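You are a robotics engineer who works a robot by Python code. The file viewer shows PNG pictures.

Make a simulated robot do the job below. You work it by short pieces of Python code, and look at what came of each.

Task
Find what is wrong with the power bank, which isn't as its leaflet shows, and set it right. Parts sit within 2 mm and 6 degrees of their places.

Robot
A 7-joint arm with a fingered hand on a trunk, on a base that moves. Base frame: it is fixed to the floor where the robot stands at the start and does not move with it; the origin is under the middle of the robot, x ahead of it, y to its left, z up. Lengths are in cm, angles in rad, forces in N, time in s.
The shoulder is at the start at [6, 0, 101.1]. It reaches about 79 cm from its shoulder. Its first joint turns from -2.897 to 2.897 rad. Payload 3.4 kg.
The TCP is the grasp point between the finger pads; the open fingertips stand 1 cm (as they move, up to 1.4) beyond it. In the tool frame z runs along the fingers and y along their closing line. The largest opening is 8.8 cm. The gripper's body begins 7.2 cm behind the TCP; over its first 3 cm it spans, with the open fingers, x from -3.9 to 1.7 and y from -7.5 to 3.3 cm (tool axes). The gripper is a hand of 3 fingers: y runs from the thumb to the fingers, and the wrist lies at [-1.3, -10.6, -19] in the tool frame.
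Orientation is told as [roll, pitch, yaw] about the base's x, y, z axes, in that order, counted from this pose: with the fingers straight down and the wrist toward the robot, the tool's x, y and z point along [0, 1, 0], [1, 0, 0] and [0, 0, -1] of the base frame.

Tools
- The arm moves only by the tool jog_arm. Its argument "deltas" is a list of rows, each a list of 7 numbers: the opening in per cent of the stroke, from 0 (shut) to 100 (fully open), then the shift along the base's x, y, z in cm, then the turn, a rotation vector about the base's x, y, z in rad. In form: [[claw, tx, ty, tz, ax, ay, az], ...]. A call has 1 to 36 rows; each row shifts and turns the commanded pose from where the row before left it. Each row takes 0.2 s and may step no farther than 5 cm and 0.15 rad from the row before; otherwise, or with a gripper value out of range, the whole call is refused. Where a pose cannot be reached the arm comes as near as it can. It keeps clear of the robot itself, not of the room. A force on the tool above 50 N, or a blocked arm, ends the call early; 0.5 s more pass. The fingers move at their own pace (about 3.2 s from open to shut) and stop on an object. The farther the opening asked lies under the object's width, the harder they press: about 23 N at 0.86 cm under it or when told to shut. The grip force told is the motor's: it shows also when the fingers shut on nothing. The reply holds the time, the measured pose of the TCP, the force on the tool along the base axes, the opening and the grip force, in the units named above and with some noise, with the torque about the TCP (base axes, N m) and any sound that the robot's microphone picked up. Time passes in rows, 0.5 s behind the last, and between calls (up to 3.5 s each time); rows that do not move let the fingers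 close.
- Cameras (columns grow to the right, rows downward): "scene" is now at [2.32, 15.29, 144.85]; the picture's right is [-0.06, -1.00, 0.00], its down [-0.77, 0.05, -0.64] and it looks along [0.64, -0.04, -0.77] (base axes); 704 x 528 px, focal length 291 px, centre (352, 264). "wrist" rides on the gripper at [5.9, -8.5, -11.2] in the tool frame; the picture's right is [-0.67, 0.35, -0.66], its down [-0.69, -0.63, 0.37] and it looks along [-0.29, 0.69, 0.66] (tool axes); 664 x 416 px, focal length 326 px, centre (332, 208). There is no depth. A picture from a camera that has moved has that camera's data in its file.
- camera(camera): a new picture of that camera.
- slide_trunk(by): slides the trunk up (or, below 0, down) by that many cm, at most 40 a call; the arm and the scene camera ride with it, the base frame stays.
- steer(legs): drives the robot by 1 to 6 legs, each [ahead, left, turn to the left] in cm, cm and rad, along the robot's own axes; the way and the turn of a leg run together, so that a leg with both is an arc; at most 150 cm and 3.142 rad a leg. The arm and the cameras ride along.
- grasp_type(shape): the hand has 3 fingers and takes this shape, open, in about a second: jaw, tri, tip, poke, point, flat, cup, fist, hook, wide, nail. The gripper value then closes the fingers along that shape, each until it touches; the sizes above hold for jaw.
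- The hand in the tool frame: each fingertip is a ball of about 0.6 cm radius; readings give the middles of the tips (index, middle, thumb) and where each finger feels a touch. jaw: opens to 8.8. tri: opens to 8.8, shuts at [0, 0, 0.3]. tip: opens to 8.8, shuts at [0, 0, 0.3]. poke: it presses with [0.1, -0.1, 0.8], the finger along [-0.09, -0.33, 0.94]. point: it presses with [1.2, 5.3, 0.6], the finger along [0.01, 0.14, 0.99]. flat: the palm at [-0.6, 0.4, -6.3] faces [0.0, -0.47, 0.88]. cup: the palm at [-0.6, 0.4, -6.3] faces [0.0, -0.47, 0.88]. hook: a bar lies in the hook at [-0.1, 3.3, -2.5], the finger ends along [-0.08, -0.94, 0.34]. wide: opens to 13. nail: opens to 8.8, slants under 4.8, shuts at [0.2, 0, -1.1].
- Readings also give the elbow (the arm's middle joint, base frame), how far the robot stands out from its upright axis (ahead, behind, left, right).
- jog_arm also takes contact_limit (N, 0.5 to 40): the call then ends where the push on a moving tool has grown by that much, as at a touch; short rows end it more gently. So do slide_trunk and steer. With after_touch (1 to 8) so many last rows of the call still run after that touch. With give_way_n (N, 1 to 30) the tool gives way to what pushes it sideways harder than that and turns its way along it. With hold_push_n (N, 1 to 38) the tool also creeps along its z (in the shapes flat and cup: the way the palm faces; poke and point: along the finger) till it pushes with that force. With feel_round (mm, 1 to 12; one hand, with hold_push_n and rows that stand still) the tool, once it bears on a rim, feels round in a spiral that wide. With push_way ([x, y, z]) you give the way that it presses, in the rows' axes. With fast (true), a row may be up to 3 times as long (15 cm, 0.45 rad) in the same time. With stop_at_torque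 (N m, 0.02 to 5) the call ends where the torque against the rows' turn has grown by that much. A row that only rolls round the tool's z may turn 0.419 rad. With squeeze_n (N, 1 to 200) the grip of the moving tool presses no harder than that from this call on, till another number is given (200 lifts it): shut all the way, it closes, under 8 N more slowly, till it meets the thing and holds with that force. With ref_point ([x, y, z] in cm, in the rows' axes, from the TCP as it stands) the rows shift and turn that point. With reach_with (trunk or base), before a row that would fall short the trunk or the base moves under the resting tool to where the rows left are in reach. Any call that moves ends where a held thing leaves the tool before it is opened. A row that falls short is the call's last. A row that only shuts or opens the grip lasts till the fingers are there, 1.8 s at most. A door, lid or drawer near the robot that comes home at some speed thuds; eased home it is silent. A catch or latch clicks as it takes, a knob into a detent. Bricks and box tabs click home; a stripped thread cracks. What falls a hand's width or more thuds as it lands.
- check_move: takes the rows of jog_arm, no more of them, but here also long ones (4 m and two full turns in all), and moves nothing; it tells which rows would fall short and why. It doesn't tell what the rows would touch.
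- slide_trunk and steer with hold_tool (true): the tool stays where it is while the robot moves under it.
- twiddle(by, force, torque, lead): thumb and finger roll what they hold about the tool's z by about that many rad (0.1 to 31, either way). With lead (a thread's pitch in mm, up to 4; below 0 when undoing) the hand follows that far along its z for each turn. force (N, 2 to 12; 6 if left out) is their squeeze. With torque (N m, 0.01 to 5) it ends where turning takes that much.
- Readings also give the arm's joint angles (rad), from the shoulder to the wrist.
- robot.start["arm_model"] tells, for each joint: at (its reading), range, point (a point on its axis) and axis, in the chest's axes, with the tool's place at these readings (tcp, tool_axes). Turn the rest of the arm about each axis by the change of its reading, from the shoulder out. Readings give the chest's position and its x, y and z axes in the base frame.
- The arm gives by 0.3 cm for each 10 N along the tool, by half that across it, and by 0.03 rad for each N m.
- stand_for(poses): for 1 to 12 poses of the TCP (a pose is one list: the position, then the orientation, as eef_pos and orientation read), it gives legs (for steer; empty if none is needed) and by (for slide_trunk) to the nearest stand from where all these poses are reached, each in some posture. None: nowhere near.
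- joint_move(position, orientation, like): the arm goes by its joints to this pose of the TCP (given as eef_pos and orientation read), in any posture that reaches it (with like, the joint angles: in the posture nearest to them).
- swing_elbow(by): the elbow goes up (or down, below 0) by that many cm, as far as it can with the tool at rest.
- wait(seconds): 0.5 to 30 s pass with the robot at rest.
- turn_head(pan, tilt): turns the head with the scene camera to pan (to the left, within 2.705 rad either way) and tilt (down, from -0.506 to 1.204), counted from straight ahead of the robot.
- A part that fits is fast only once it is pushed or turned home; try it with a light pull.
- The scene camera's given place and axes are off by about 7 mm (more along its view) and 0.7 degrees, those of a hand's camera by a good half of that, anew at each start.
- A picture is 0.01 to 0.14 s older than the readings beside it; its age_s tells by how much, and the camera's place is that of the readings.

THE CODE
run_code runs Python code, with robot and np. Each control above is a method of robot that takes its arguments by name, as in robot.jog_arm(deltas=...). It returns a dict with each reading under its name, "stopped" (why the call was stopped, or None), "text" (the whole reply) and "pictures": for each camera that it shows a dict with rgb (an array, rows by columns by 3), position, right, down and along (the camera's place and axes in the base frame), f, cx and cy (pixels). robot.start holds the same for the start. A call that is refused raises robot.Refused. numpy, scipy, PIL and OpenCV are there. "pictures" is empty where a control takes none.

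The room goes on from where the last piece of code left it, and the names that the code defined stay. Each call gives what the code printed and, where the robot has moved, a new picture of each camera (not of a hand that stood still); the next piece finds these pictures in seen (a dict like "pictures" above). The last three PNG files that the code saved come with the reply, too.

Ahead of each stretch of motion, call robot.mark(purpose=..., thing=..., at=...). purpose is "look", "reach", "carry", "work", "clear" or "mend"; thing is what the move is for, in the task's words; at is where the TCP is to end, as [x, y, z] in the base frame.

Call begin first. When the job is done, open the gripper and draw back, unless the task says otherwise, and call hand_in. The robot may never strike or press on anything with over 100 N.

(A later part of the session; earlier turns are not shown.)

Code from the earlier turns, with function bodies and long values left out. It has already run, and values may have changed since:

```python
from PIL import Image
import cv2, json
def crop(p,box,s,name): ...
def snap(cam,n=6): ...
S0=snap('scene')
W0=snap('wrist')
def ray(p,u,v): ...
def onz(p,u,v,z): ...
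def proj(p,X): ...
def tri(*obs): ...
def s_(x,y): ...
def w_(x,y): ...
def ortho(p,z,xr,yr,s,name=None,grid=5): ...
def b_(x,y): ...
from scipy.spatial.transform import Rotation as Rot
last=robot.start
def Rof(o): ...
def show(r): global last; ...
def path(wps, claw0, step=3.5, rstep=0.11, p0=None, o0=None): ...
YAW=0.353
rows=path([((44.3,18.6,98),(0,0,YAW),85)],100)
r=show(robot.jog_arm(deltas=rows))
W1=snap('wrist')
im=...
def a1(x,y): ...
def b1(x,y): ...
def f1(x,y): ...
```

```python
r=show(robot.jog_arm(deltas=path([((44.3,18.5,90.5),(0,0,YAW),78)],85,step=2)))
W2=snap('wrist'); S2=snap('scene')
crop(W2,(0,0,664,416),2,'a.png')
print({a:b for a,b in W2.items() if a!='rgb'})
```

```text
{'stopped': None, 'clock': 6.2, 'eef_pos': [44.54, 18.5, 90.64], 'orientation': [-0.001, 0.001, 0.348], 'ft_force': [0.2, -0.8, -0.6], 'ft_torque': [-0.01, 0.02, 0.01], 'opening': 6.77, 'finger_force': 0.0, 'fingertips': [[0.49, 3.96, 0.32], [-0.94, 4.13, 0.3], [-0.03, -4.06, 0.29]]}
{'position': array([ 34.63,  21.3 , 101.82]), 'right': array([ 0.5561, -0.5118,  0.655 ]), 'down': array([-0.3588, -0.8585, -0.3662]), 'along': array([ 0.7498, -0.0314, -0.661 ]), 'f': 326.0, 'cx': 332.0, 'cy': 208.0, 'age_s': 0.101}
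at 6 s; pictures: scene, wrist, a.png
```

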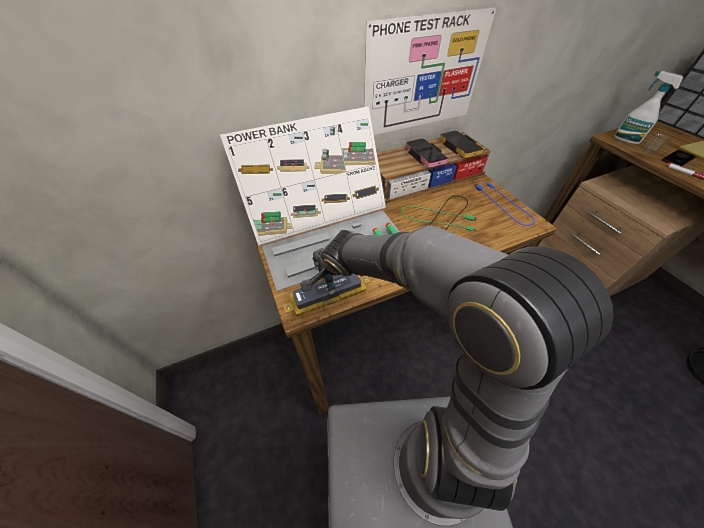

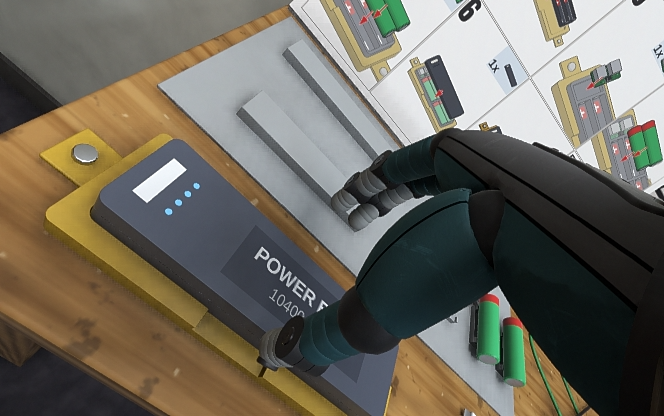

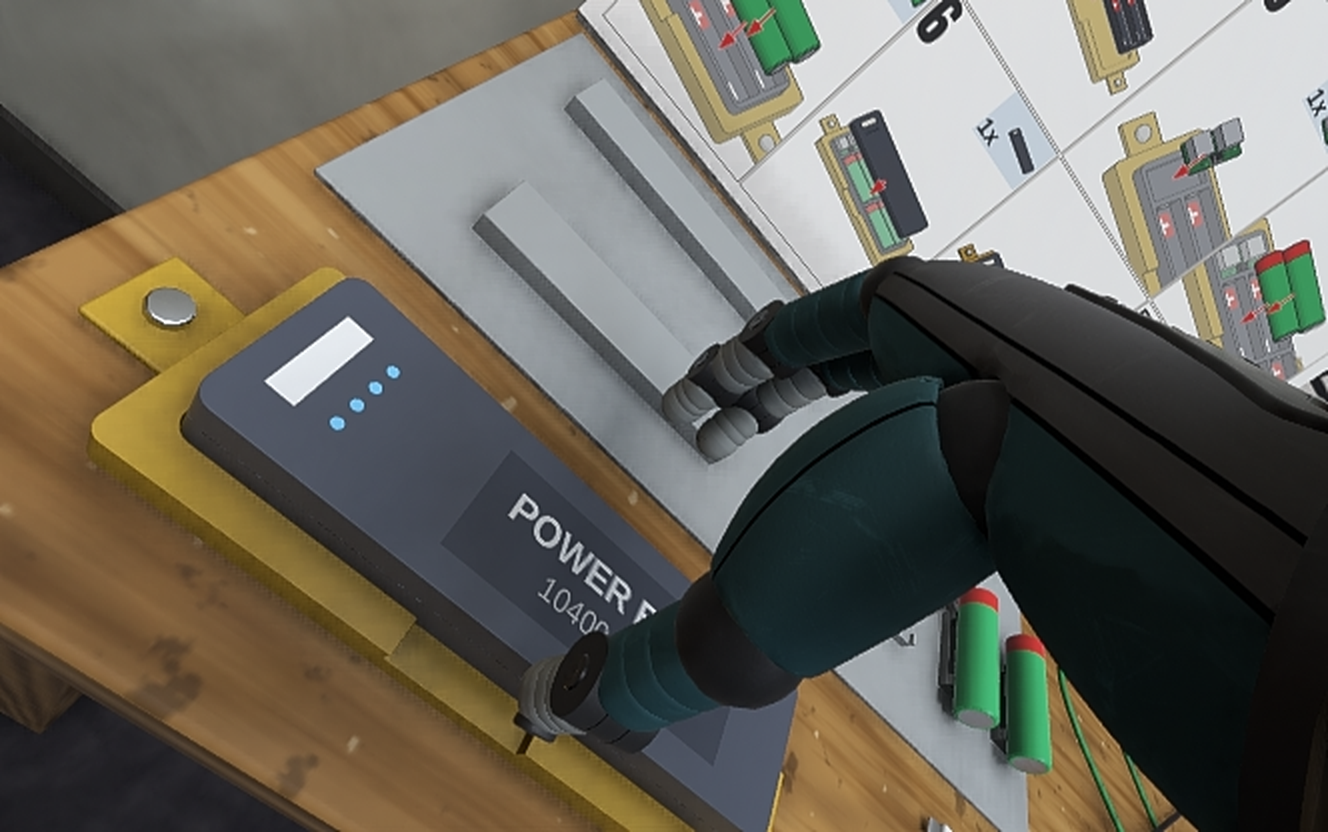

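```python
from scipy.optimize import least_squares
def patch(p,C,half,s):
    g=(np.arange(-int(half*s),int(half*s)+1))/s
    X,Y=np.meshgrid(C[0]+g,C[1]+g,indexing='ij')
    uv=proj(p,np.stack([X,Y,np.full_like(X,C[2])],-1)).astype(np.float32)-0.5
    return cv2.remap(p['rgb'],uv[...,0],uv[...,1],cv2.INTER_CUBIC).astype(np.float32)
def match(A,uv,B,z,half=0.8,search=1.2,s=30,blur=1.5,A2=None,B2=None):
    A2=A2 or A; B2=B2 or B
    C=onz(A2,*uv,z)
    a=cv2.GaussianBlur(patch(A2,C,half,s),(0,0),blur); b=cv2.GaussianBlur(patch(B2,C,half+search,s),(0,0),blur)
    m=cv2.matchTemplate(b,a,cv2.TM_CCOEFF_NORMED)
    i,j=np.unravel_index(m.argmax(),m.shape)
    if min(i,j)==0 or max(i,j)==m.shape[0]-1: return None,0
    di=0.5*(m[i-1,j]-m[i+1,j])/(m[i-1,j]-2*m[i,j]+m[i+1,j]); dj=0.5*(m[i,j-1]-m[i,j+1])/(m[i,j-1]-2*m[i,j]+m[i,j+1])
    c=(m.shape[0]-1)/2
    return proj(B2,C+[(i+di-c)/s,(j+dj-c)/s,0]),float(m[i,j])
V={'S0':S0,'W0':W0,'W1':W1,'W2':W2}
F={} # name -> dict(view->uv), plane
def add(name,v,uv,z,others,plane=None,thr=0.8,**k):
    F.setdefault(name,{'obs':{},'plane':plane,'z':z})['obs'][v]=np.array(uv,float)
    out=[]
    for o in others:
        kk=dict(k)
        if o[0]=='S' or o=='W0': kk.update(half=max(1.3,k.get('half',0)),search=1.8,blur=4)
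        q,sc=match(V[v],uv,V[o],z,**kk)
        out.append((o,round(sc,2)))
        if sc>thr: F[name]['obs'][o]=q
    print(name,out)
add('screwL','W1',a1(311,222)[1:],84,['W2','S0'],'screw')
add('screwR','W1',b1(1028,798)[1:],84,['S0'],'screw')
add('white','W1',a1(635,357)[1:],86.3,['W2','S0'],'lid',half=1.3)
add('w1','W1',a1(503,415)[1:],86.3,['W2'],'lid',half=.5)
add('w2','W1',a1(764,296)[1:],86.3,['W2'],'lid',half=.5)
add('lab1','W1',b1(177,218)[1:],86.3,['W2'],'lid',half=.5)
add('lab2','W1',a1(1089,533)[1:],86.3,['W2'],'lid',half=.5)
add('POW','W1',b1(470,200)[1:],86.3,['W2','S0'],'lid')
add('104','W1',b1(470,350)[1:],86.3,['W2'],'lid',half=.5)
add('matNL','W1',(132,145.5),83.4,['W2','S0'],'table')
add('matFL','W1',(255.5,68),83.4,['W2','S0'],'table')
for i,(x,y) in enumerate([(420,470),(527,543),(273,741),(228,768),(140,680),(208,345),(20,572),(620,598)]):
    add('t%d'%i,'W1',(x/2,y/2),83.3,['W2'],'table',half=.6)
add('tm','W0',(262/4,612/4),83.3,['W1','S0'],'table',thr=.7)
for i,(a,b) in enumerate([((524,487),(474,690)),((320,228),(683,345)),((607,407),(670,708)),((726,458),(697,846)),((417,92),(886,341)),((623,34),(1108,490))]):
    F['m%d'%i]={'obs':{'S0':np.array(s_(*a)[1:]),'W0':np.array(w_(*b)[1:])},'plane':'table' if i<2 else None,'z':84}
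crop(W2,(400,270,560,416),6,'a.png'); crop(W1,(360,300,500,416),7,'b.png'); crop(W2,(80,180,300,400),5,'c.png')
```

```text
screwL [('W2', 0.96), ('S0', 0.77)]
screwR [('S0', 0.54)]
white [('W2', 0.98), ('S0', 0.95)]
w1 [('W2', 1.0)]
w2 [('W2', 1.0)]
lab1 [('W2', 0.98)]
lab2 [('W2', 0.98)]
POW [('W2', 0.95), ('S0', 0.92)]
104 [('W2', 0.96)]
matNL [('W2', 0.99), ('S0', 0.96)]
matFL [('W2', 0), ('S0', 0.48)]
t0 [('W2', 0.67)]
t1 [('W2', 0.95)]
t2 [('W2', 0.98)]
t3 [('W2', 0.99)]
t4 [('W2', 0.99)]
t5 [('W2', 0.95)]
t6 [('W2', 0.99)]
t7 [('W2', 0)]
tm [('W1', 0), ('S0', 0.97)]
at 6 s; pictures: a.png, b.png, c.png
```

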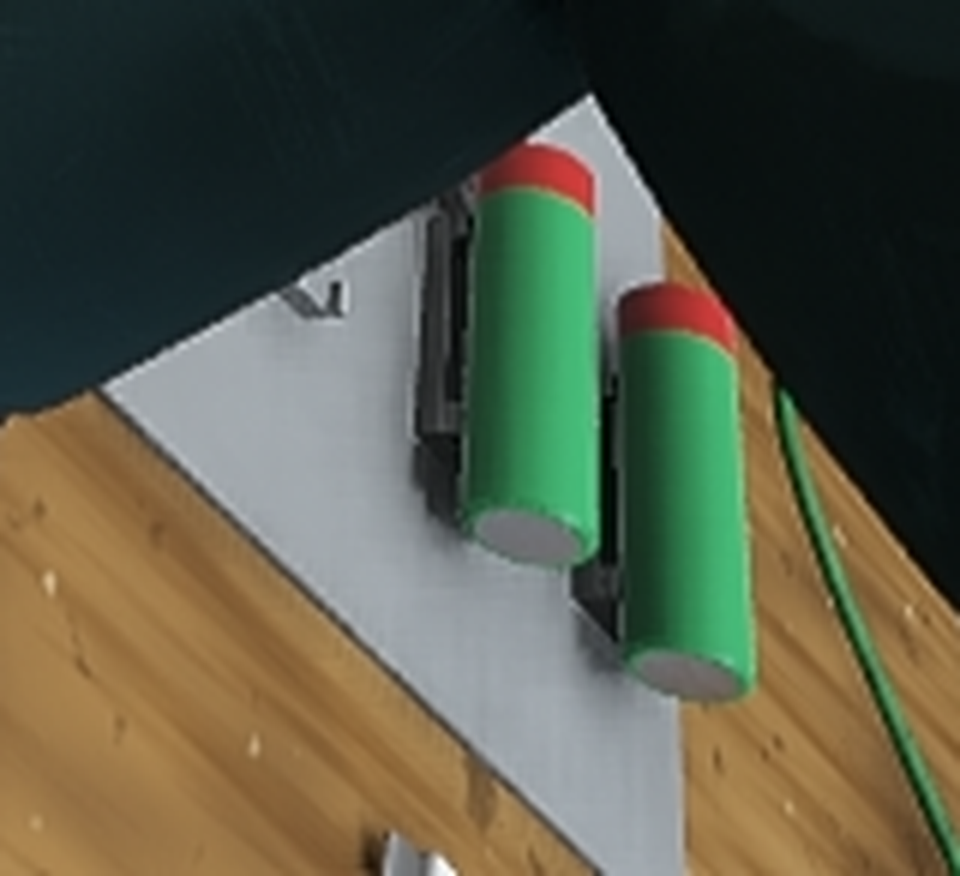

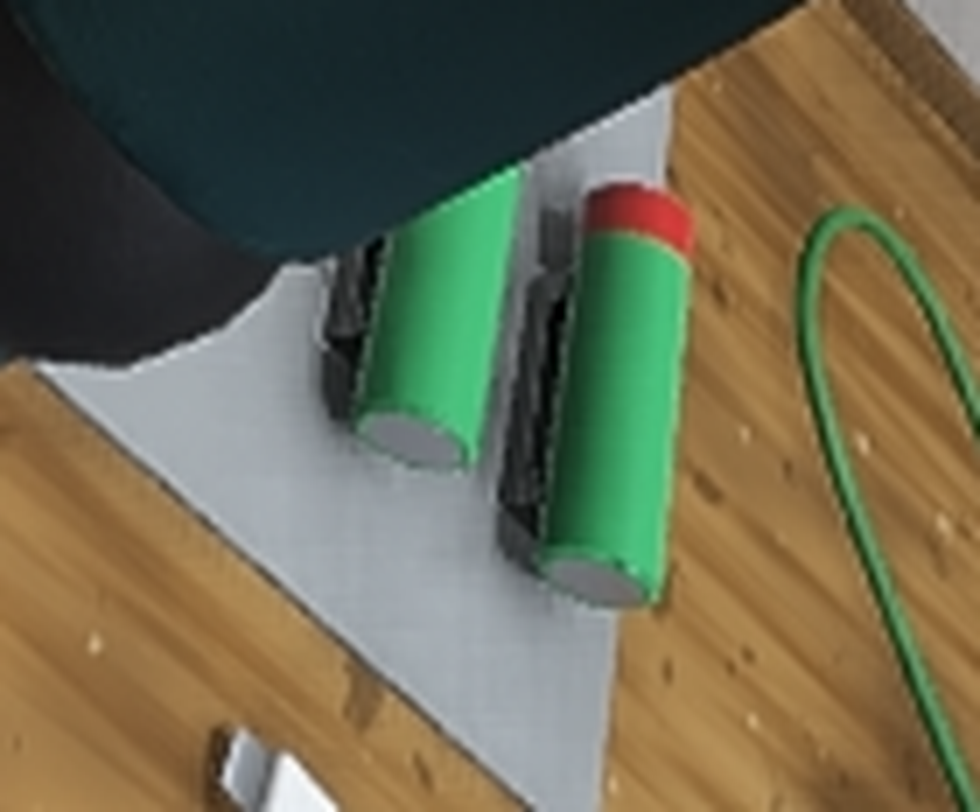

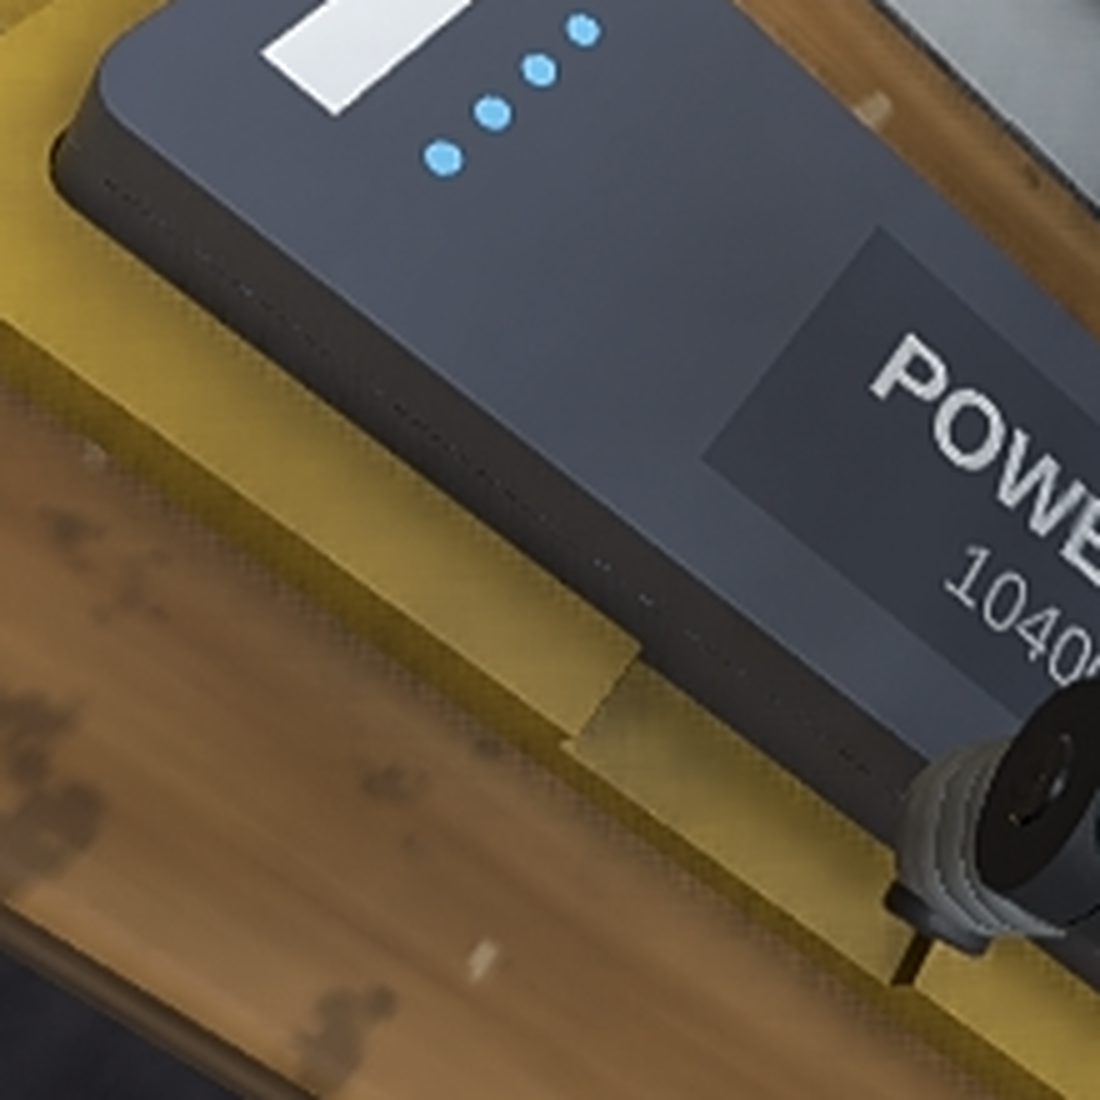

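```python
def man(name,plane,z=83.3,**o): F[name]={'obs':{k:np.array(v,float) for k,v in o.items()},'plane':plane,'z':z}
man('tm','table',W0=(262/4,612/4),W1=(360+364/7,300+693/7),W2=(400+481/6,270+793/6),S0=F['tm']['obs']['S0'])
man('sp1','table',W1=(360+94/7,300+643/7),W2=(400+254/6,270+743/6))
man('sp2','table',W1=(360+752/7,300+720/7),W2=(400+789/6,270+807/6))
man('sp3','table',W1=(360+863/7,300+441/7),W2=(400+840/6,270+537/6),W0=(813/4,569/4),S0=s_(544,272)[1:])
man('sp4','table',W1=(360+942/7,300+524/7),W2=(400+910/6,270+612/6),W0=(885/4,609/4),S0=s_(604,248)[1:])
man('c1end',None,85,W1=(360+412/7,300+440/7),W2=(400+527/6,270+536/6),W0=(247/4,481/4))
man('c2end',None,85,W1=(360+594/7,300+580/7),W2=(400+686/6,270+677/6),W0=(432/4,556/4))
F['screwL']['obs']['S0']=np.array(b_(232,750)[1:]);F['screwR']['obs']['S0']=np.array(b_(772,556)[1:])
F['matFL']['obs'].update(W2=np.array((582/2,33/2)),S0=np.array(b_(47,322)[1:]))
for k in ['matNL','matFL','m0','m1']: F[k]['plane']='mat'
def corr(p,e,e2=None):
    M=np.stack([p['right'],p['down'],p['along']],1)
    u,_,vt=np.linalg.svd(M); M=u@vt
    if e2 is not None: e=e+e2
    q=dict(p); q['position']=p['position']+M@e[:3]; M2=M@Rot.from_rotvec(e[3:]).as_matrix()
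    q['right'],q['down'],q['along']=M2.T; return q
EXTRA=[]
def BA(verbose=True):
    global ES,EW,VC,PT,PL
    names=[k for k in F if len(F[k]['obs'])>1]; planes=sorted({F[k]['plane'] for k in names if F[k]['plane']}); vs=list(V)
    x0=[np.zeros(12+6*len(vs)),[np.mean([F[k]['z'] for k in names if F[k]['plane']==p]) for p in planes]]
    for k in names:
        v,uv=list(F[k]['obs'].items())[0]; x0.append(onz(V[v],*uv,F[k]['z']))
    x0=np.concatenate(x0); n0=12+6*len(vs)
    ob={v:([i for i,k in enumerate(names) if v in F[k]['obs']],np.array([F[k]['obs'][v] for k in names if v in F[k]['obs']])) for v in vs}
    pi=[(i,planes.index(F[k]['plane'])) for i,k in enumerate(names) if F[k]['plane']]; pi=np.array(pi)
    def unpack(x):
        vc={v:corr(V[v],x[:6] if v[0]=='S' else x[6:12],x[12+6*i:18+6*i]) for i,v in enumerate(vs)}
        return vc,x[n0:n0+len(planes)],x[n0+len(planes):].reshape(-1,3)
    def res(x):
        vc,pl,pt=unpack(x)
        r=[x[:6]/[.4,.4,.7,.008,.008,.008],x[6:12]/[.22,.22,.35,.0045,.0045,.0045],(x[12:n0].reshape(-1,6)/[.03,.03,.03,.001,.001,.001]).ravel()]
        for v in vs:
            if len(ob[v][0]): r.append(((proj(vc[v],pt[ob[v][0]])-ob[v][1])/0.35).ravel())
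        r.append((pt[pi[:,0],2]-pl[pi[:,1]])/0.02)
        for f in EXTRA: r.append(np.atleast_1d(f(x[6:12],dict(zip(planes,pl)),dict(zip(names,pt)))))
        return np.concatenate(r)
    s=least_squares(res,x0,loss='soft_l1',f_scale=2,x_scale='jac')
    VC,pl,pt=unpack(s.x); ES,EW=s.x[:6],s.x[6:12]; PT=dict(zip(names,pt)); PL=dict(zip(planes,pl))
    sd=np.sqrt(np.diag(np.linalg.inv(s.jac.T@s.jac)))
    print('cost',s.cost,len(s.fun),'\nES',ES.round(4),'\nEW',EW.round(4),sd[6:12].round(4),'\n',{k:round(v,2) for k,v in PL.items()},sd[n0:n0+len(planes)].round(2))
    for k in names:
        e={v:round(float(np.linalg.norm(proj(VC[v],PT[k])-uv)),1) for v,uv in F[k]['obs'].items()}
        if verbose or max(e.values())>1.2: print(k,PT[k].round(2),e)
BA()
```

```text
cost 109.41559656564984 206 
ES [ 7.0500e-02 -4.7620e-01 -2.0308e+00  8.1000e-03  7.0000e-04  5.6000e-03] 
EW [-0.0855  0.0225  0.4893  0.0019  0.0026 -0.0015] [0.2067 0.1974 0.4052 0.0033 0.0019 0.0019] 
 {'lid': np.float64(88.13), 'mat': np.float64(85.3), 'screw': np.float64(85.54), 'table': np.float64(85.08)} [0.36 0.38 0.39 0.37]
screwL [40.58 28.56 85.54] {'W1': 0.1, 'W2': 0.1, 'S0': 0.4}
screwR [47.84  8.73 85.54] {'W1': 0.1, 'S0': 0.4}
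white [41.6  25.54 88.13] {'W1': 0.2, 'W2': 0.1, 'S0': 0.3}
w1 [40.41 25.48 88.13] {'W1': 0.1, 'W2': 0.1}
w2 [42.93 25.65 88.13] {'W1': 0.1, 'W2': 0.1}
lab1 [41.76 20.94 88.13] {'W1': 0.1, 'W2': 0.1}
lab2 [44.55 21.99 88.13] {'W1': 0.2, 'W2': 0.1}
POW [44.34 19.51 88.13] {'W1': 0.1, 'W2': 0.1, 'S0': 0.1}
104 [43.52 18.2  88.13] {'W1': 0.1, 'W2': 0.1}
matNL [45.81 31.76 85.31] {'W1': 0.2, 'W2': 0.2, 'S0': 0.1}
matFL [62.22 37.77 85.31] {'W1': 0.2, 'W2': 0.2, 'S0': 0.1}
t1 [50.04 18.72 85.08] {'W1': 0.1, 'W2': 0.1}
t2 [39.21 18.16 85.08] {'W1': 0.1, 'W2': 0.1}
t3 [38.02 18.27 85.08] {'W1': 0.1, 'W2': 0.1}
t4 [37.43 21.63 85.08] {'W1': 0.2, 'W2': 0.2}
t5 [43.32 30.36 85.08] {'W1': 0.0, 'W2': 0.0}
t6 [36.63 25.05 85.07] {'W1': 11.6, 'W2': 0.9}
tm [57.35 -0.69 85.08] {'W0': 0.1, 'W1': 0.3, 'W2': 0.2, 'S0': 0.2}
m0 [59.59 -5.67 85.3 ] {'S0': 0.5, 'W0': 0.2}
m1 [75.89  0.25 85.3 ] {'S0': 0.1, 'W0': 0.0}
m2 [63.54 -9.69 85.52] {'S0': 0.2, 'W0': 0.1}
m3 [ 60.17 -13.57  85.79] {'S0': 0.0, 'W0': 0.0}
m4 [80.56 -4.4  88.81] {'S0': 0.1, 'W0': 0.0}
m5 [ 84.33 -14.45  88.78] {'S0': 0.2, 'W0': 0.1}
sp1 [53.59  3.64 85.08] {'W1': 0.3, 'W2': 0.2}
sp2 [65.01 -8.34 85.08] {'W1': 0.1, 'W2': 0.1}
sp3 [72.53 -8.98 85.08] {'W1': 0.3, 'W2': 0.2, 'W0': 0.1, 'S0': 0.1}
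sp4 [ 73.64 -11.8   85.08] {'W1': 0.1, 'W2': 0.1, 'W0': 0.2, 'S0': 0.5}
c1end [59.27  1.97 86.72] {'W1': 0.1, 'W2': 0.1, 'W0': 0.0}
c2end [61.25 -2.22 86.73] {'W1': 0.1, 'W2': 0.3, 'W0': 0.4}
at 6 s; pictures: none, as the robot has not moved
```

```python
del F['t6']; BA(False)
R0=np.array([[0,1,0],[1,0,0],[0,0,-1]],float).T
def toolR(o): return Rof(o).as_matrix()@R0
def tips(r): return np.array(r['eef_pos'])+np.array(r['fingertips'])@toolR(r['orientation']).T
def over(p,box,s,name,pts=(),lines=(),balls=()):
    im=np.array(Image.fromarray(p['rgb']).crop(box).resize((int((box[2]-box[0])*s),int((box[3]-box[1])*s)),Image.LANCZOS))
    f=lambda X:tuple(np.round((proj(p,X)-box[:2])*s).astype(int).tolist())
    for X in pts: cv2.drawMarker(im,f(X),(255,0,255),cv2.MARKER_CROSS,12,1)
    for L in lines:
        for a,b in zip(L[:-1],L[1:]): cv2.line(im,f(a),f(b),(0,255,255),1,cv2.LINE_AA)
    for X in balls: cv2.circle(im,f(X),int(s*p['f']*0.6/((X-p['position'])@p['along'])),(255,255,0),1,cv2.LINE_AA)
    Image.fromarray(im).save(name)
over(VC['W2'],(240,160,420,400),5,'a.png',tips(last),balls=tips(last))
over(VC['S0'],(500,130,570,200),12,'b.png',tips(robot.start),balls=tips(robot.start))
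ortho(VC['W1'],PL['lid'],(36,54),(6,32),45,'c.png',grid=2)
```

```text
cost 19.19934517691635 201 
ES [ 1.1690e-01 -4.5240e-01 -2.0886e+00  8.4000e-03  2.0000e-04  5.3000e-03] 
EW [-0.0886  0.0329  0.4363  0.0024  0.003  -0.0017] [0.2068 0.1977 0.3887 0.0034 0.0019 0.0019] 
 {'lid': np.float64(88.15), 'mat': np.float64(85.32), 'screw': np.float64(85.54), 'table': np.float64(85.14)} [0.35 0.37 0.38 0.36]
at 6 s; pictures: a.png, b.png, c.png
```

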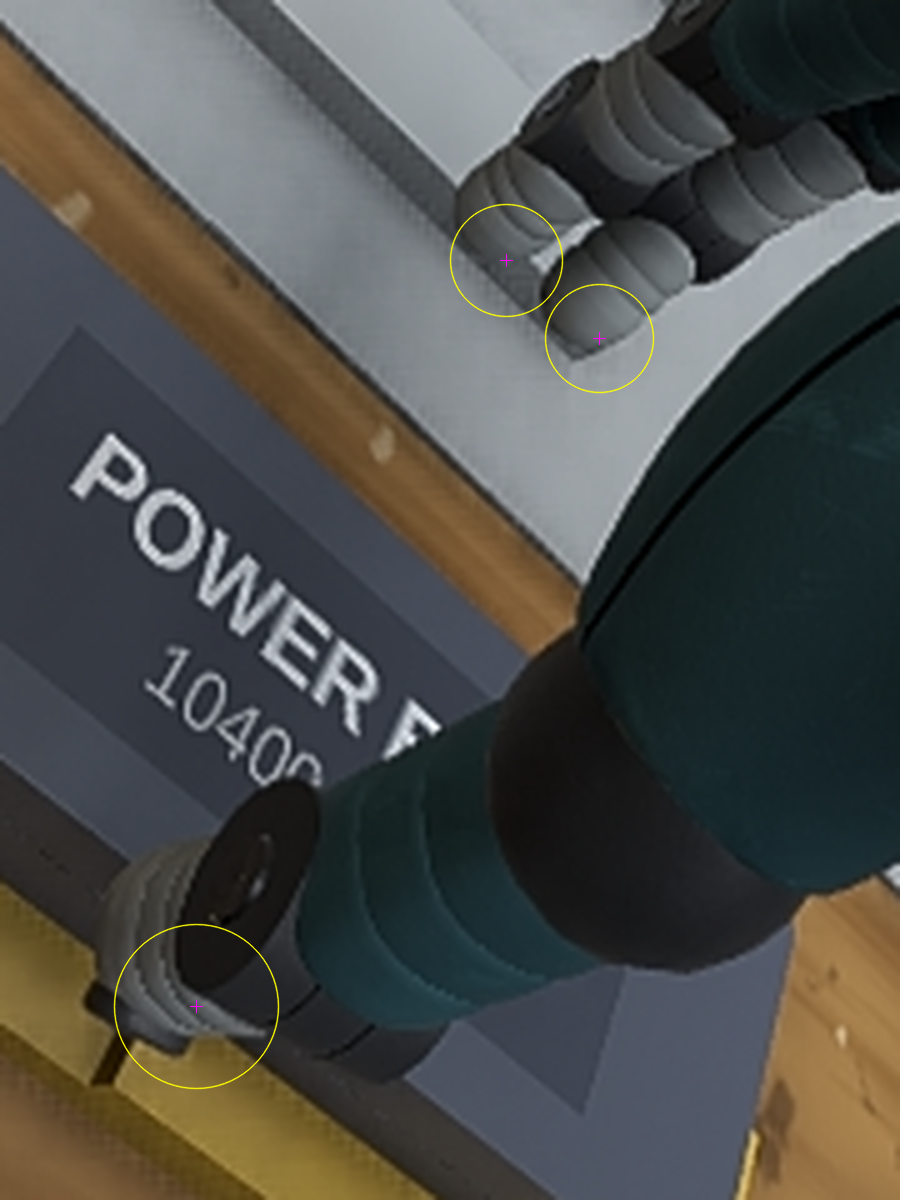

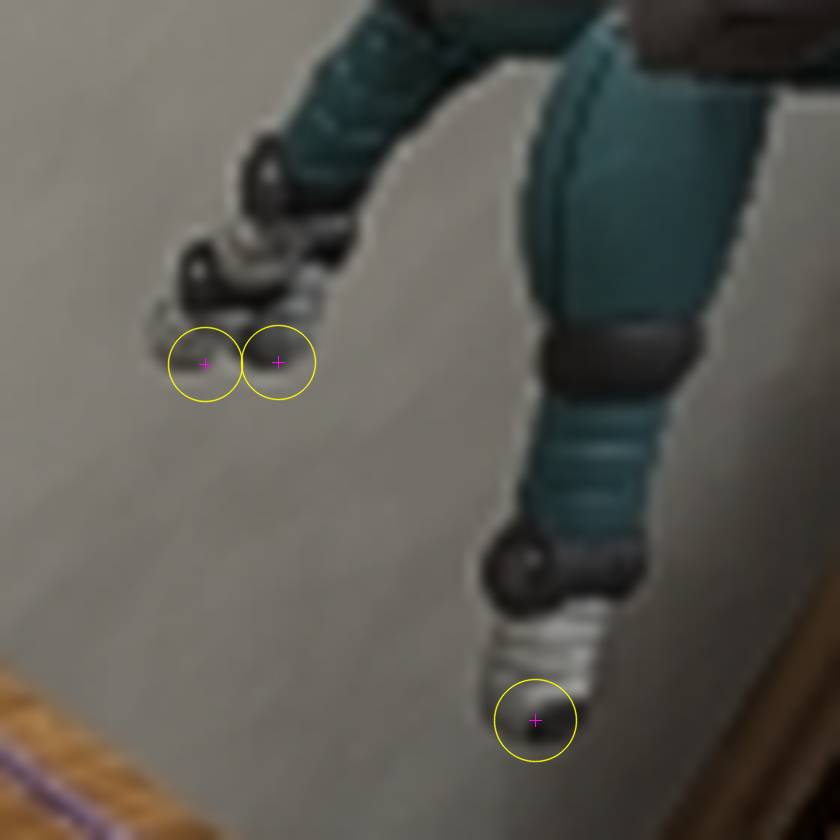

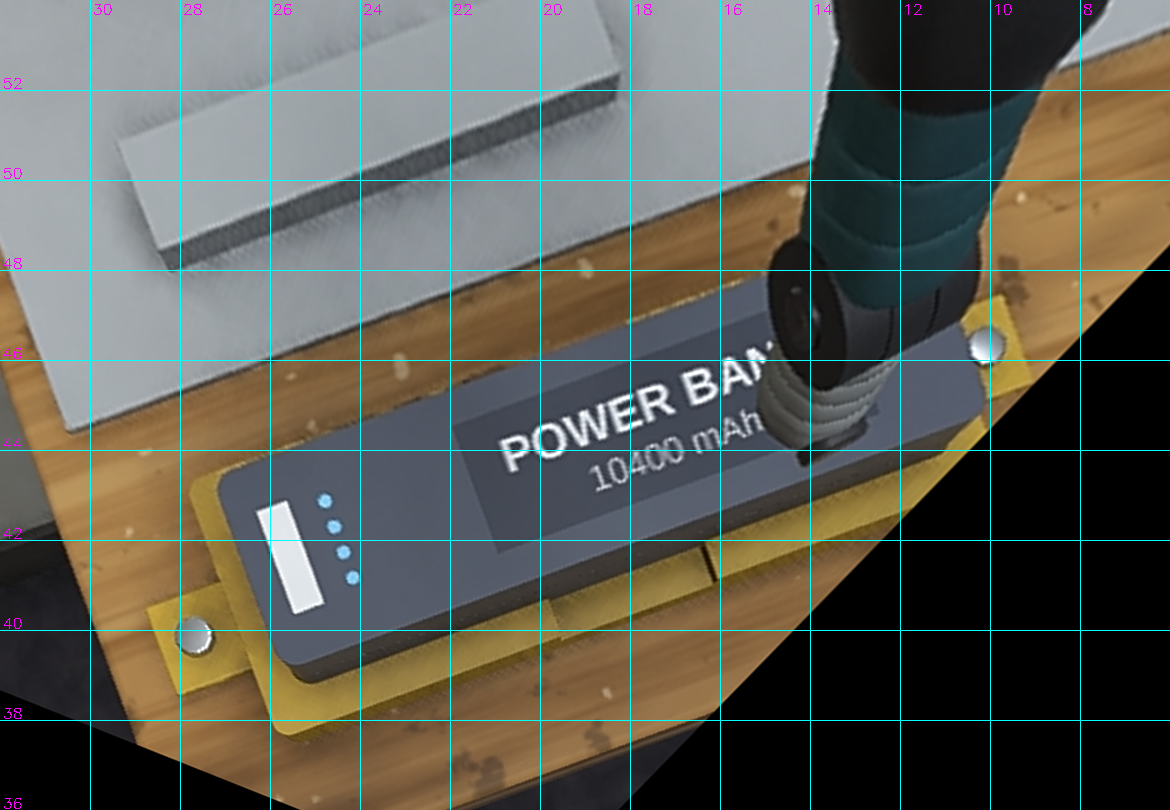

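```python
def frame():
    global C0,U,Vv,YAW
    C0=(PT['screwL']+PT['screwR'])/2; C0[2]=0
    U=PT['screwR']-PT['screwL']; U[2]=0; U/=np.linalg.norm(U); Vv=np.array([-U[1],U[0],0]); YAW=float(np.arctan2(Vv[1],Vv[0]))
    print('frame',C0.round(2),round(YAW,4))
frame()
def loc(X): d=np.array(X)-C0; return np.array([d@U,d@Vv,d[2]]).round(2)
def wor(u,v,z): return C0+u*U+v*Vv+[0,0,z]
def onv(p,a,b,v):
    o,d=ray(p,a,b); return o+d*(v-(o-C0)@Vv)/(d@Vv)
def c2(x,y): return (VC['W2'],80+x/5,180+y/5)
zl=PL['lid']
for q in [(200,180),(600,497),(900,735)]: print('near top edge',loc(onz(*c2(*q),zl)))
for q in [(740,5),(1098,335)]: print('far top edge',loc(onz(*c2(*q),zl)))
print('left',loc(onz(VC['W1'],*a1(530,287)[1:],zl)),'right',loc(onz(VC['W1'],*b1(985,825)[1:],zl)))
vn=loc(onz(*c2(600,497),zl))[1]
for q in [(245,290),(602,565),(645,600)]: print('seam',loc(onv(*c2(*q),vn)))
for q in [(300,385),(640,648),(800,782)]: print('jig',loc(onv(*c2(*q),vn-.05)))
crop(W1,(185,80,330,265),5.5,'a.png'); crop(W2,(225,30,375,240),5,'b.png')
```

```text
frame [44.19 18.64  0.  ] 0.3512
near top edge [-7.29 -2.31 88.15]
near top edge [-3.48 -2.32 88.15]
near top edge [-0.14 -2.32 88.15]
far top edge [-5.41  2.29 88.15]
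far top edge [-0.42  2.32 88.15]
left [-8.46 -0.18 88.15] right [ 8.35 -1.45 88.15]
seam [-6.56 -2.32 87.04]
seam [-2.92 -2.32 87.08]
seam [-2.43 -2.32 87.05]
jig [-5.74 -2.37 86.28]
jig [-2.01 -2.37 86.22]
jig [ 0.09 -2.37 85.98]
at 6 s; pictures: a.png, b.png
```

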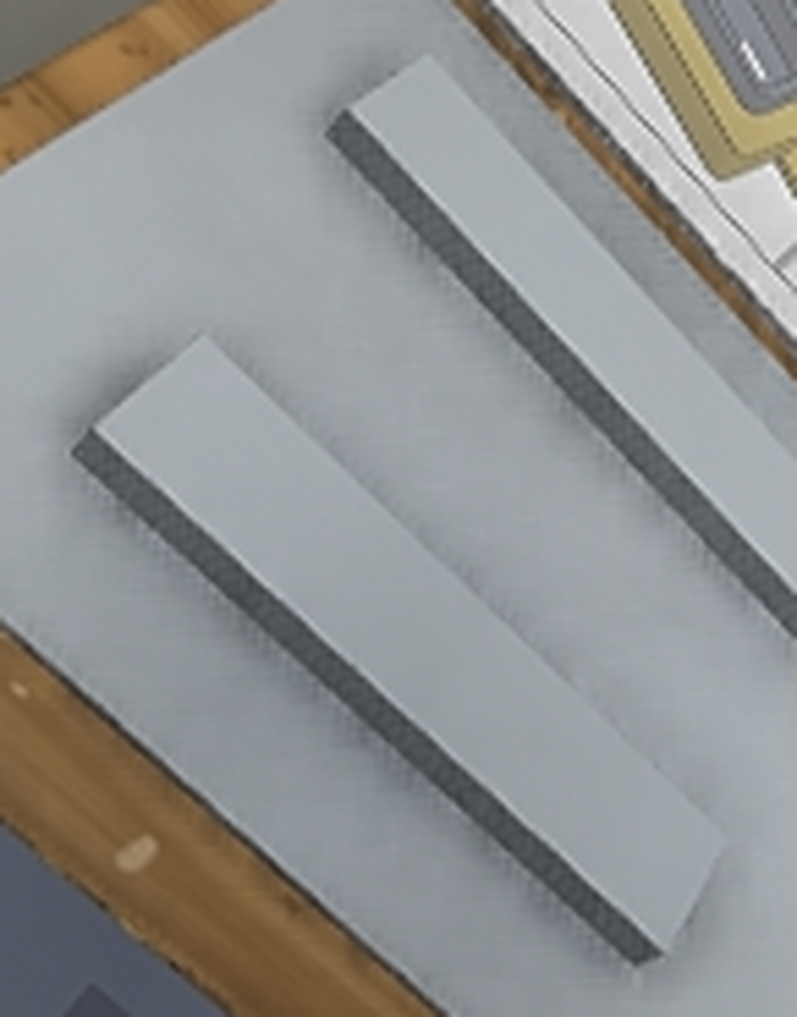

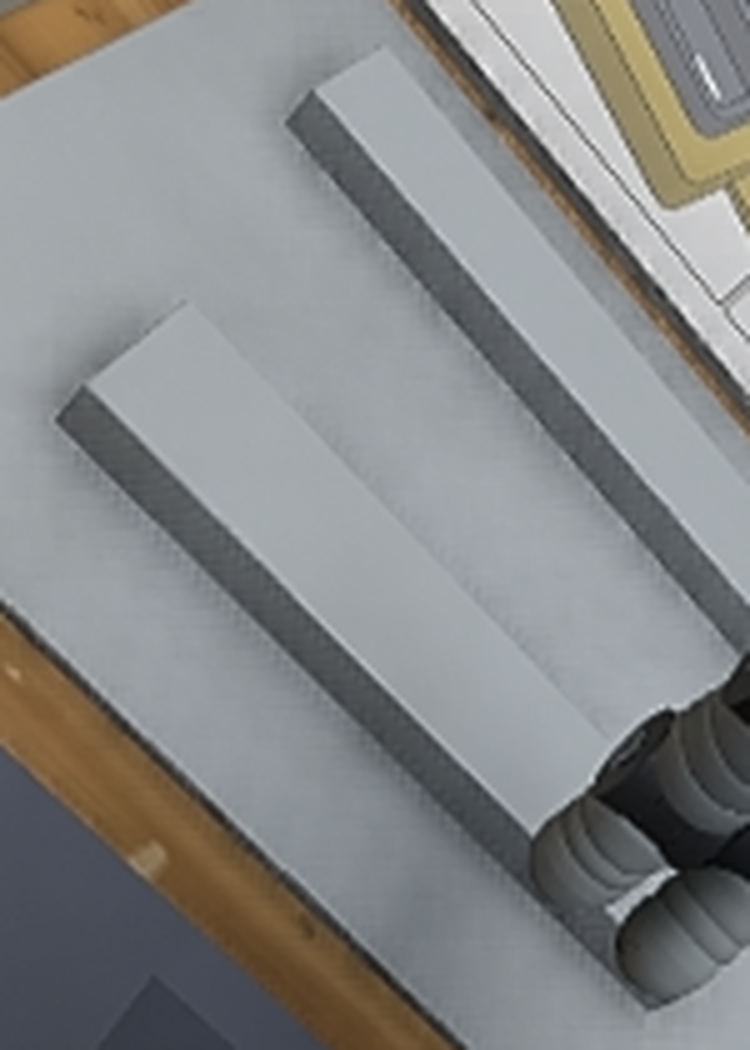

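```python
def A_(x,y): return (VC['W1'],185+x/5.5,80+y/5.5)
def B_(x,y): return (VC['W2'],225+x/5,30+y/5)
for n,a,b in [('r1 NL top',(92,427),(88,384)),('r1 NL bot',(70,452),(55,419)),('r1 FL',(206,331),(187,300)),('r1 NR bot',(640,969),(652,1011)),('r2 NLtop',(348,107),(315,89)),('r2 NLbot',(324,134),(285,122)),('r2 FL',(428,53),(386,46))]:
    X,e=tri(A_(*a),B_(*b)); print(n,loc(X),e)
for q in [(92,427),(206,331),(665,952),(727,840)]: print(loc(onz(*A_(*q),86.35)))
def sb(x,y): return (VC['S0'],255+x/7,200+y/7)
for q in [(134,383),(115,340),(500,226),(525,265)]: print('r2',loc(onz(*sb(*q),86.35)))
```

```text
r1 NL top [-7.97  8.75 86.36] [0.02, 0.02]
r1 NL bot [-8.01  8.87 85.4 ] [0.01, 0.01]
r1 FL [-8.09 12.03 85.9 ] [0.01, 0.01]
r1 NR bot [ 4.09  9.12 85.38] [0.03, 0.03]
r2 NLtop [-9.44 17.9  86.24] [0.01, 0.01]
r2 NLbot [-9.46 17.83 85.44] [0.01, 0.01]
r2 FL [-9.37 20.64 86.27] [0.0, 0.0]
[-7.99  8.76 86.35]
[-8.02 11.63 86.35]
[ 3.95  8.99 86.35]
[ 3.93 11.69 86.35]
r2 [-9.35 17.67 86.35]
r2 [-9.47 20.32 86.35]
r2 [ 7.26 20.18 86.35]
r2 [ 7.38 17.52 86.35]
at 6 s; pictures: none, as the robot has not moved
```

```python
def camM(p):
    M=np.stack([p['right'],p['down'],p['along']],1); u,_,vt=np.linalg.svd(M); return u@vt
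p=robot.start['pictures']['wrist']; Rt=toolR(robot.start['orientation'])
CT=Rt.T@(p['position']-robot.start['eef_pos']); CR=Rt.T@camM(p); print(CT,list(last['pictures']))
def tcp_of(p):
    Rt=camM(p)@CR.T; return p['position']-Rt@CT, Rot.from_matrix(Rt@R0.T).as_euler('xyz')
print(tcp_of(W0),tcp_of(W1),tcp_of(W2))
def now(): return tcp_of(snap('wrist',3))
CL=78
def go(wps,step=3.5,rstep=0.11,tail=0,**k):
    global CL
    p0,o0=now(); rows=path(wps,CL,step,rstep,p0,o0); CL=rows[-1][0]
    rows+= [[CL,0,0,0,0,0,0]]*tail
    return show(robot.jog_arm(deltas=rows,**k))
G=wor(0,0,87.72)+[-0.12,-0.12,0]
robot.mark(purpose='reach',thing='power bank lid',at=G.tolist())
go([(G,(0,0,YAW),72)],step=1,contact_limit=6)
W3=snap('wrist'); print(tcp_of(W3),G)
```

```text
[  5.84878707  -8.49       -11.21585439] []
(array([ 45.99, -20.57, 116.97]), array([-1.00000000e-03,  2.22044605e-16,  7.12320827e-17])) (array([44.15286211, 18.48742545, 97.98888258]), array([3.50290245e-04, 3.78768245e-04, 3.56828813e-01])) (array([44.59171248, 18.69521517, 90.59221391]), array([0.00082711, 0.0008365 , 0.34726119]))
{'stopped': None, 'clock': 7.9, 'eef_pos': [44.02, 18.44, 87.87], 'orientation': [0.0, 0.0, 0.355], 'ft_force': [0.6, -0.4, 0.0], 'ft_torque': [0.03, 0.01, 0.0], 'opening': 6.29, 'finger_force': 0.1, 'fingertips': [[0.53, 3.79, 0.36], [-0.92, 3.8, 0.32], [0.0, -3.9, 0.34]]}
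(array([44.03151587, 18.55437911, 87.78623258]), array([-0.00054391,  0.00130807,  0.35482482])) [44.07027582 18.51767364 87.72      ]
at 8 s; pictures: scene, wrist
```

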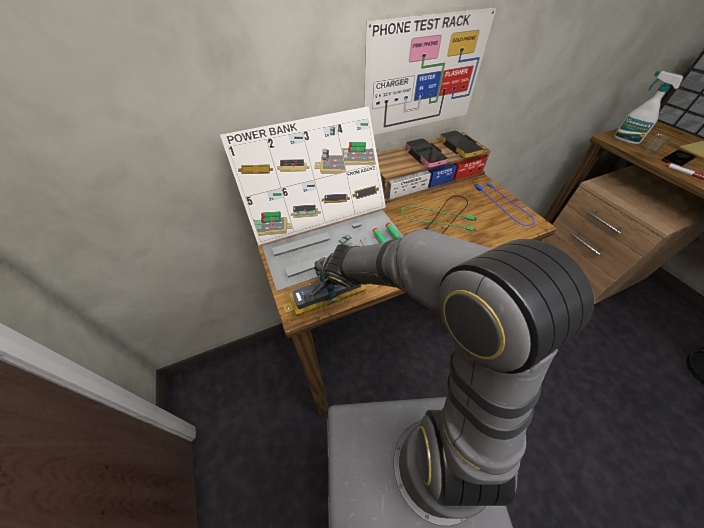

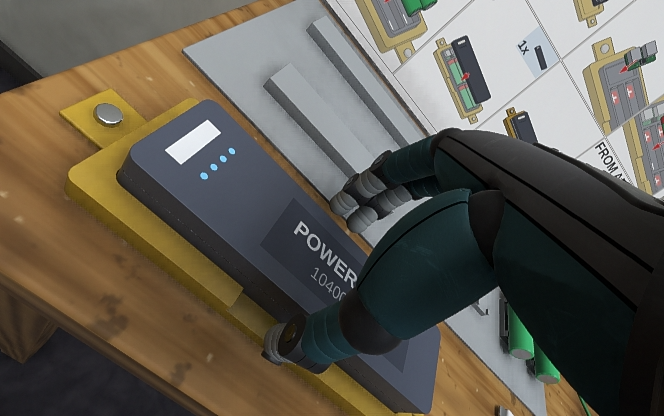

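```python
CL=35
r=show(robot.jog_arm(deltas=[[CL,0,0,0,0,0,0]]*3,squeeze_n=14)); print(r['text'])
W4=snap('wrist'); print(tcp_of(W4))
crop(W4,(200,150,450,416),4,'a.png')
```

```text
{'stopped': None, 'clock': 9.2, 'eef_pos': [44.01, 18.41, 87.84], 'orientation': [0.0, 0.0, 0.355], 'ft_force': [-0.6, -0.4, 0.9], 'ft_torque': [0.03, 0.01, 0.0], 'opening': 4.01, 'finger_force': 14.1, 'fingertips': [[0.47, 2.52, 0.27], [-0.84, 2.5, 0.24], [0.01, -2.79, 0.17]]}
   mean force: [-0.12, -0.13, -0.09]
   touch: [[0.59, 2.18, 0.35], [-0.85, 2.04, 0.26], [-0.02, -2.43, 0.15]]
clock: 9.2
eef_pos: [44.01, 18.41, 87.84]
orientation: [0.0, 0.0, 0.355]
ft_force: [-0.6, -0.4, 0.9]
mean force: [-0.12, -0.13, -0.09]
ft_torque: [0.03, 0.01, 0.0]
opening: 4.01
finger_force: 14.1
shape: jaw
fingertips: [[0.47, 2.52, 0.27], [-0.84, 2.5, 0.24], [0.01, -2.79, 0.17]]
touch: [[0.59, 2.18, 0.35], [-0.85, 2.04, 0.26], [-0.02, -2.43, 0.15]]
joint angles: [0.065, 0.168, 0.527, 2.211, -0.745, 0.187, 0.766]
elbow: [13.06, 1.41, 126.15]
joints allow a turn about the tool's z of: [3.316, 0.0]
trunk travel left (down, up): [-48.4, 10.6]
robot x, y, heading: [-0.08, -0.15, -0.001]
stands out: [49.7, 24.5, 23.7, 23.6]
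chest position: [-0.11, 0.11, 100.96]
chest axes: [[1.0, 0.0, 0.0003], [0.0, 1.0, -0.0008], [-0.0003, 0.0008, 1.0]]
head pan, tilt: [-0.063, 0.874]
(array([44.03379125, 18.52308771, 87.74854956]), array([-0.00098562,  0.00133996,  0.35517294]))
at 9 s; pictures: scene, wrist, a.png
```

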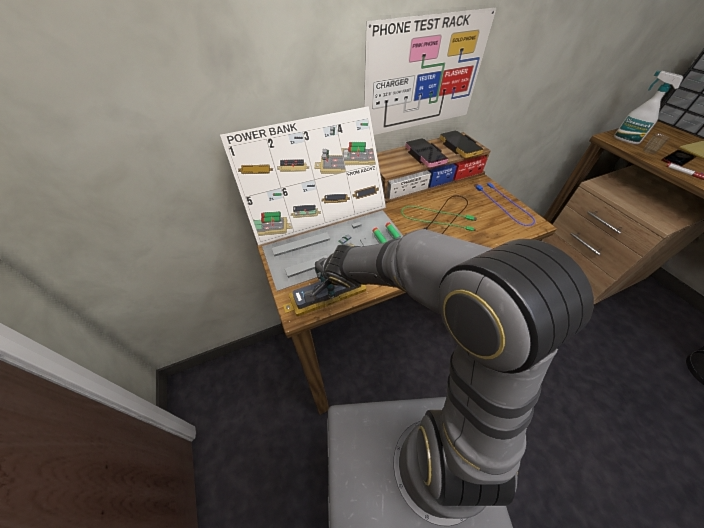

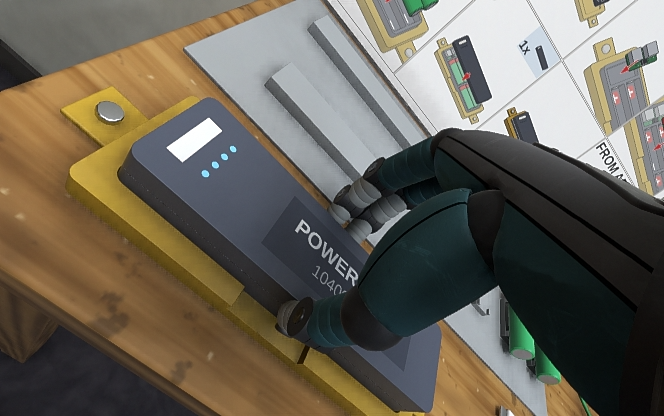

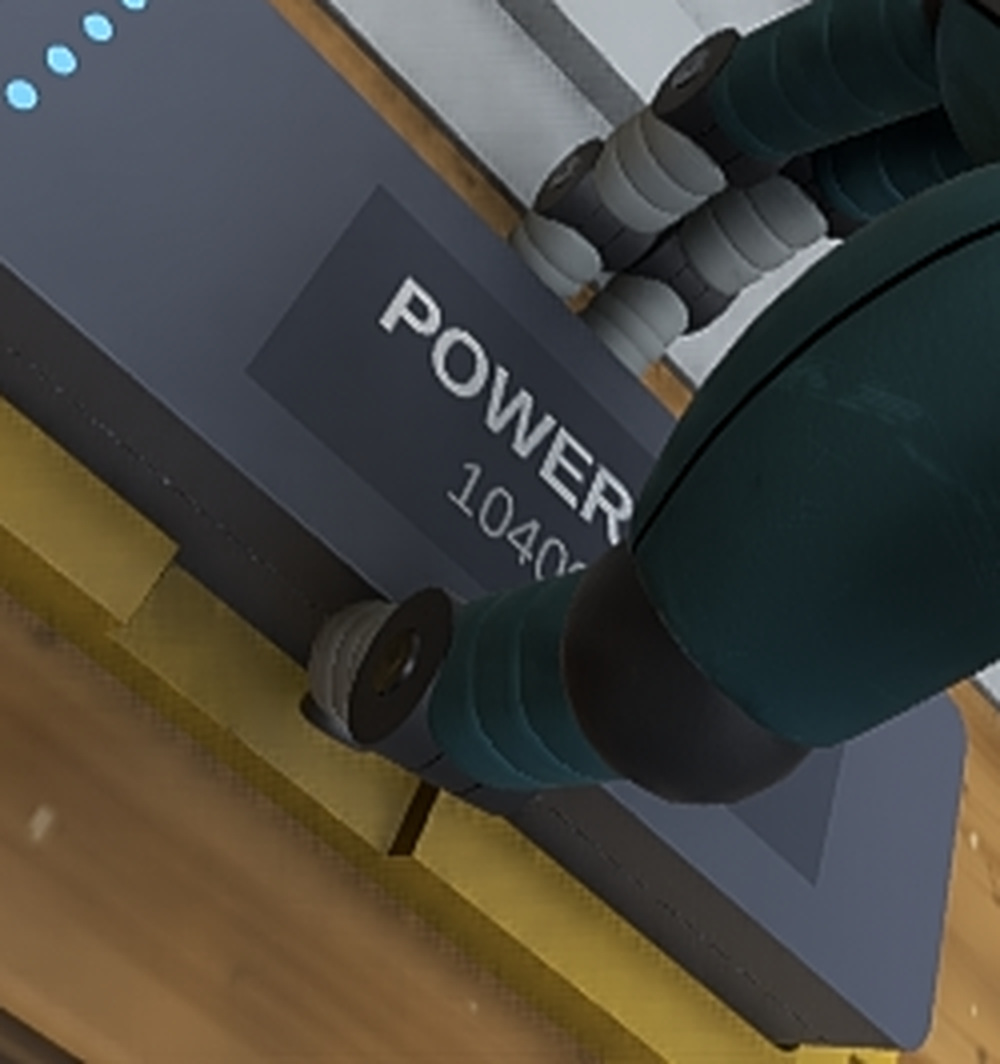

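```python
LIDGRIP=dict(eef=np.array(last['eef_pos']),cam=tcp_of(W4))
robot.mark(purpose='work',thing='power bank lid',at=[44.0,18.45,90.3])
r=show(robot.jog_arm(deltas=[[CL,0,0,0.2,0,0,0]]*4+[[CL,0,0,0.45,0,0,0]]*4,contact_limit=20))
W5=snap('wrist'); S5=snap('scene'); crop(W5,(0,0,664,416),2,'a.png')
```

```text
{'stopped': None, 'clock': 11.5, 'eef_pos': [43.96, 18.27, 90.3], 'orientation': [-0.002, 0.0, 0.357], 'ft_force': [-0.3, -0.2, -2.2], 'ft_torque': [0.02, -0.01, 0.01], 'opening': 3.84, 'finger_force': 13.9, 'fingertips': [[0.48, 2.34, 0.32], [-0.84, 2.5, 0.24], [0.06, -2.89, 0.35]]}
   touch: [[0.55, 2.05, 0.3], [-0.94, 2.09, 0.24], [-0.05, -2.53, 0.19]]
at 12 s; pictures: scene, wrist, a.png
```

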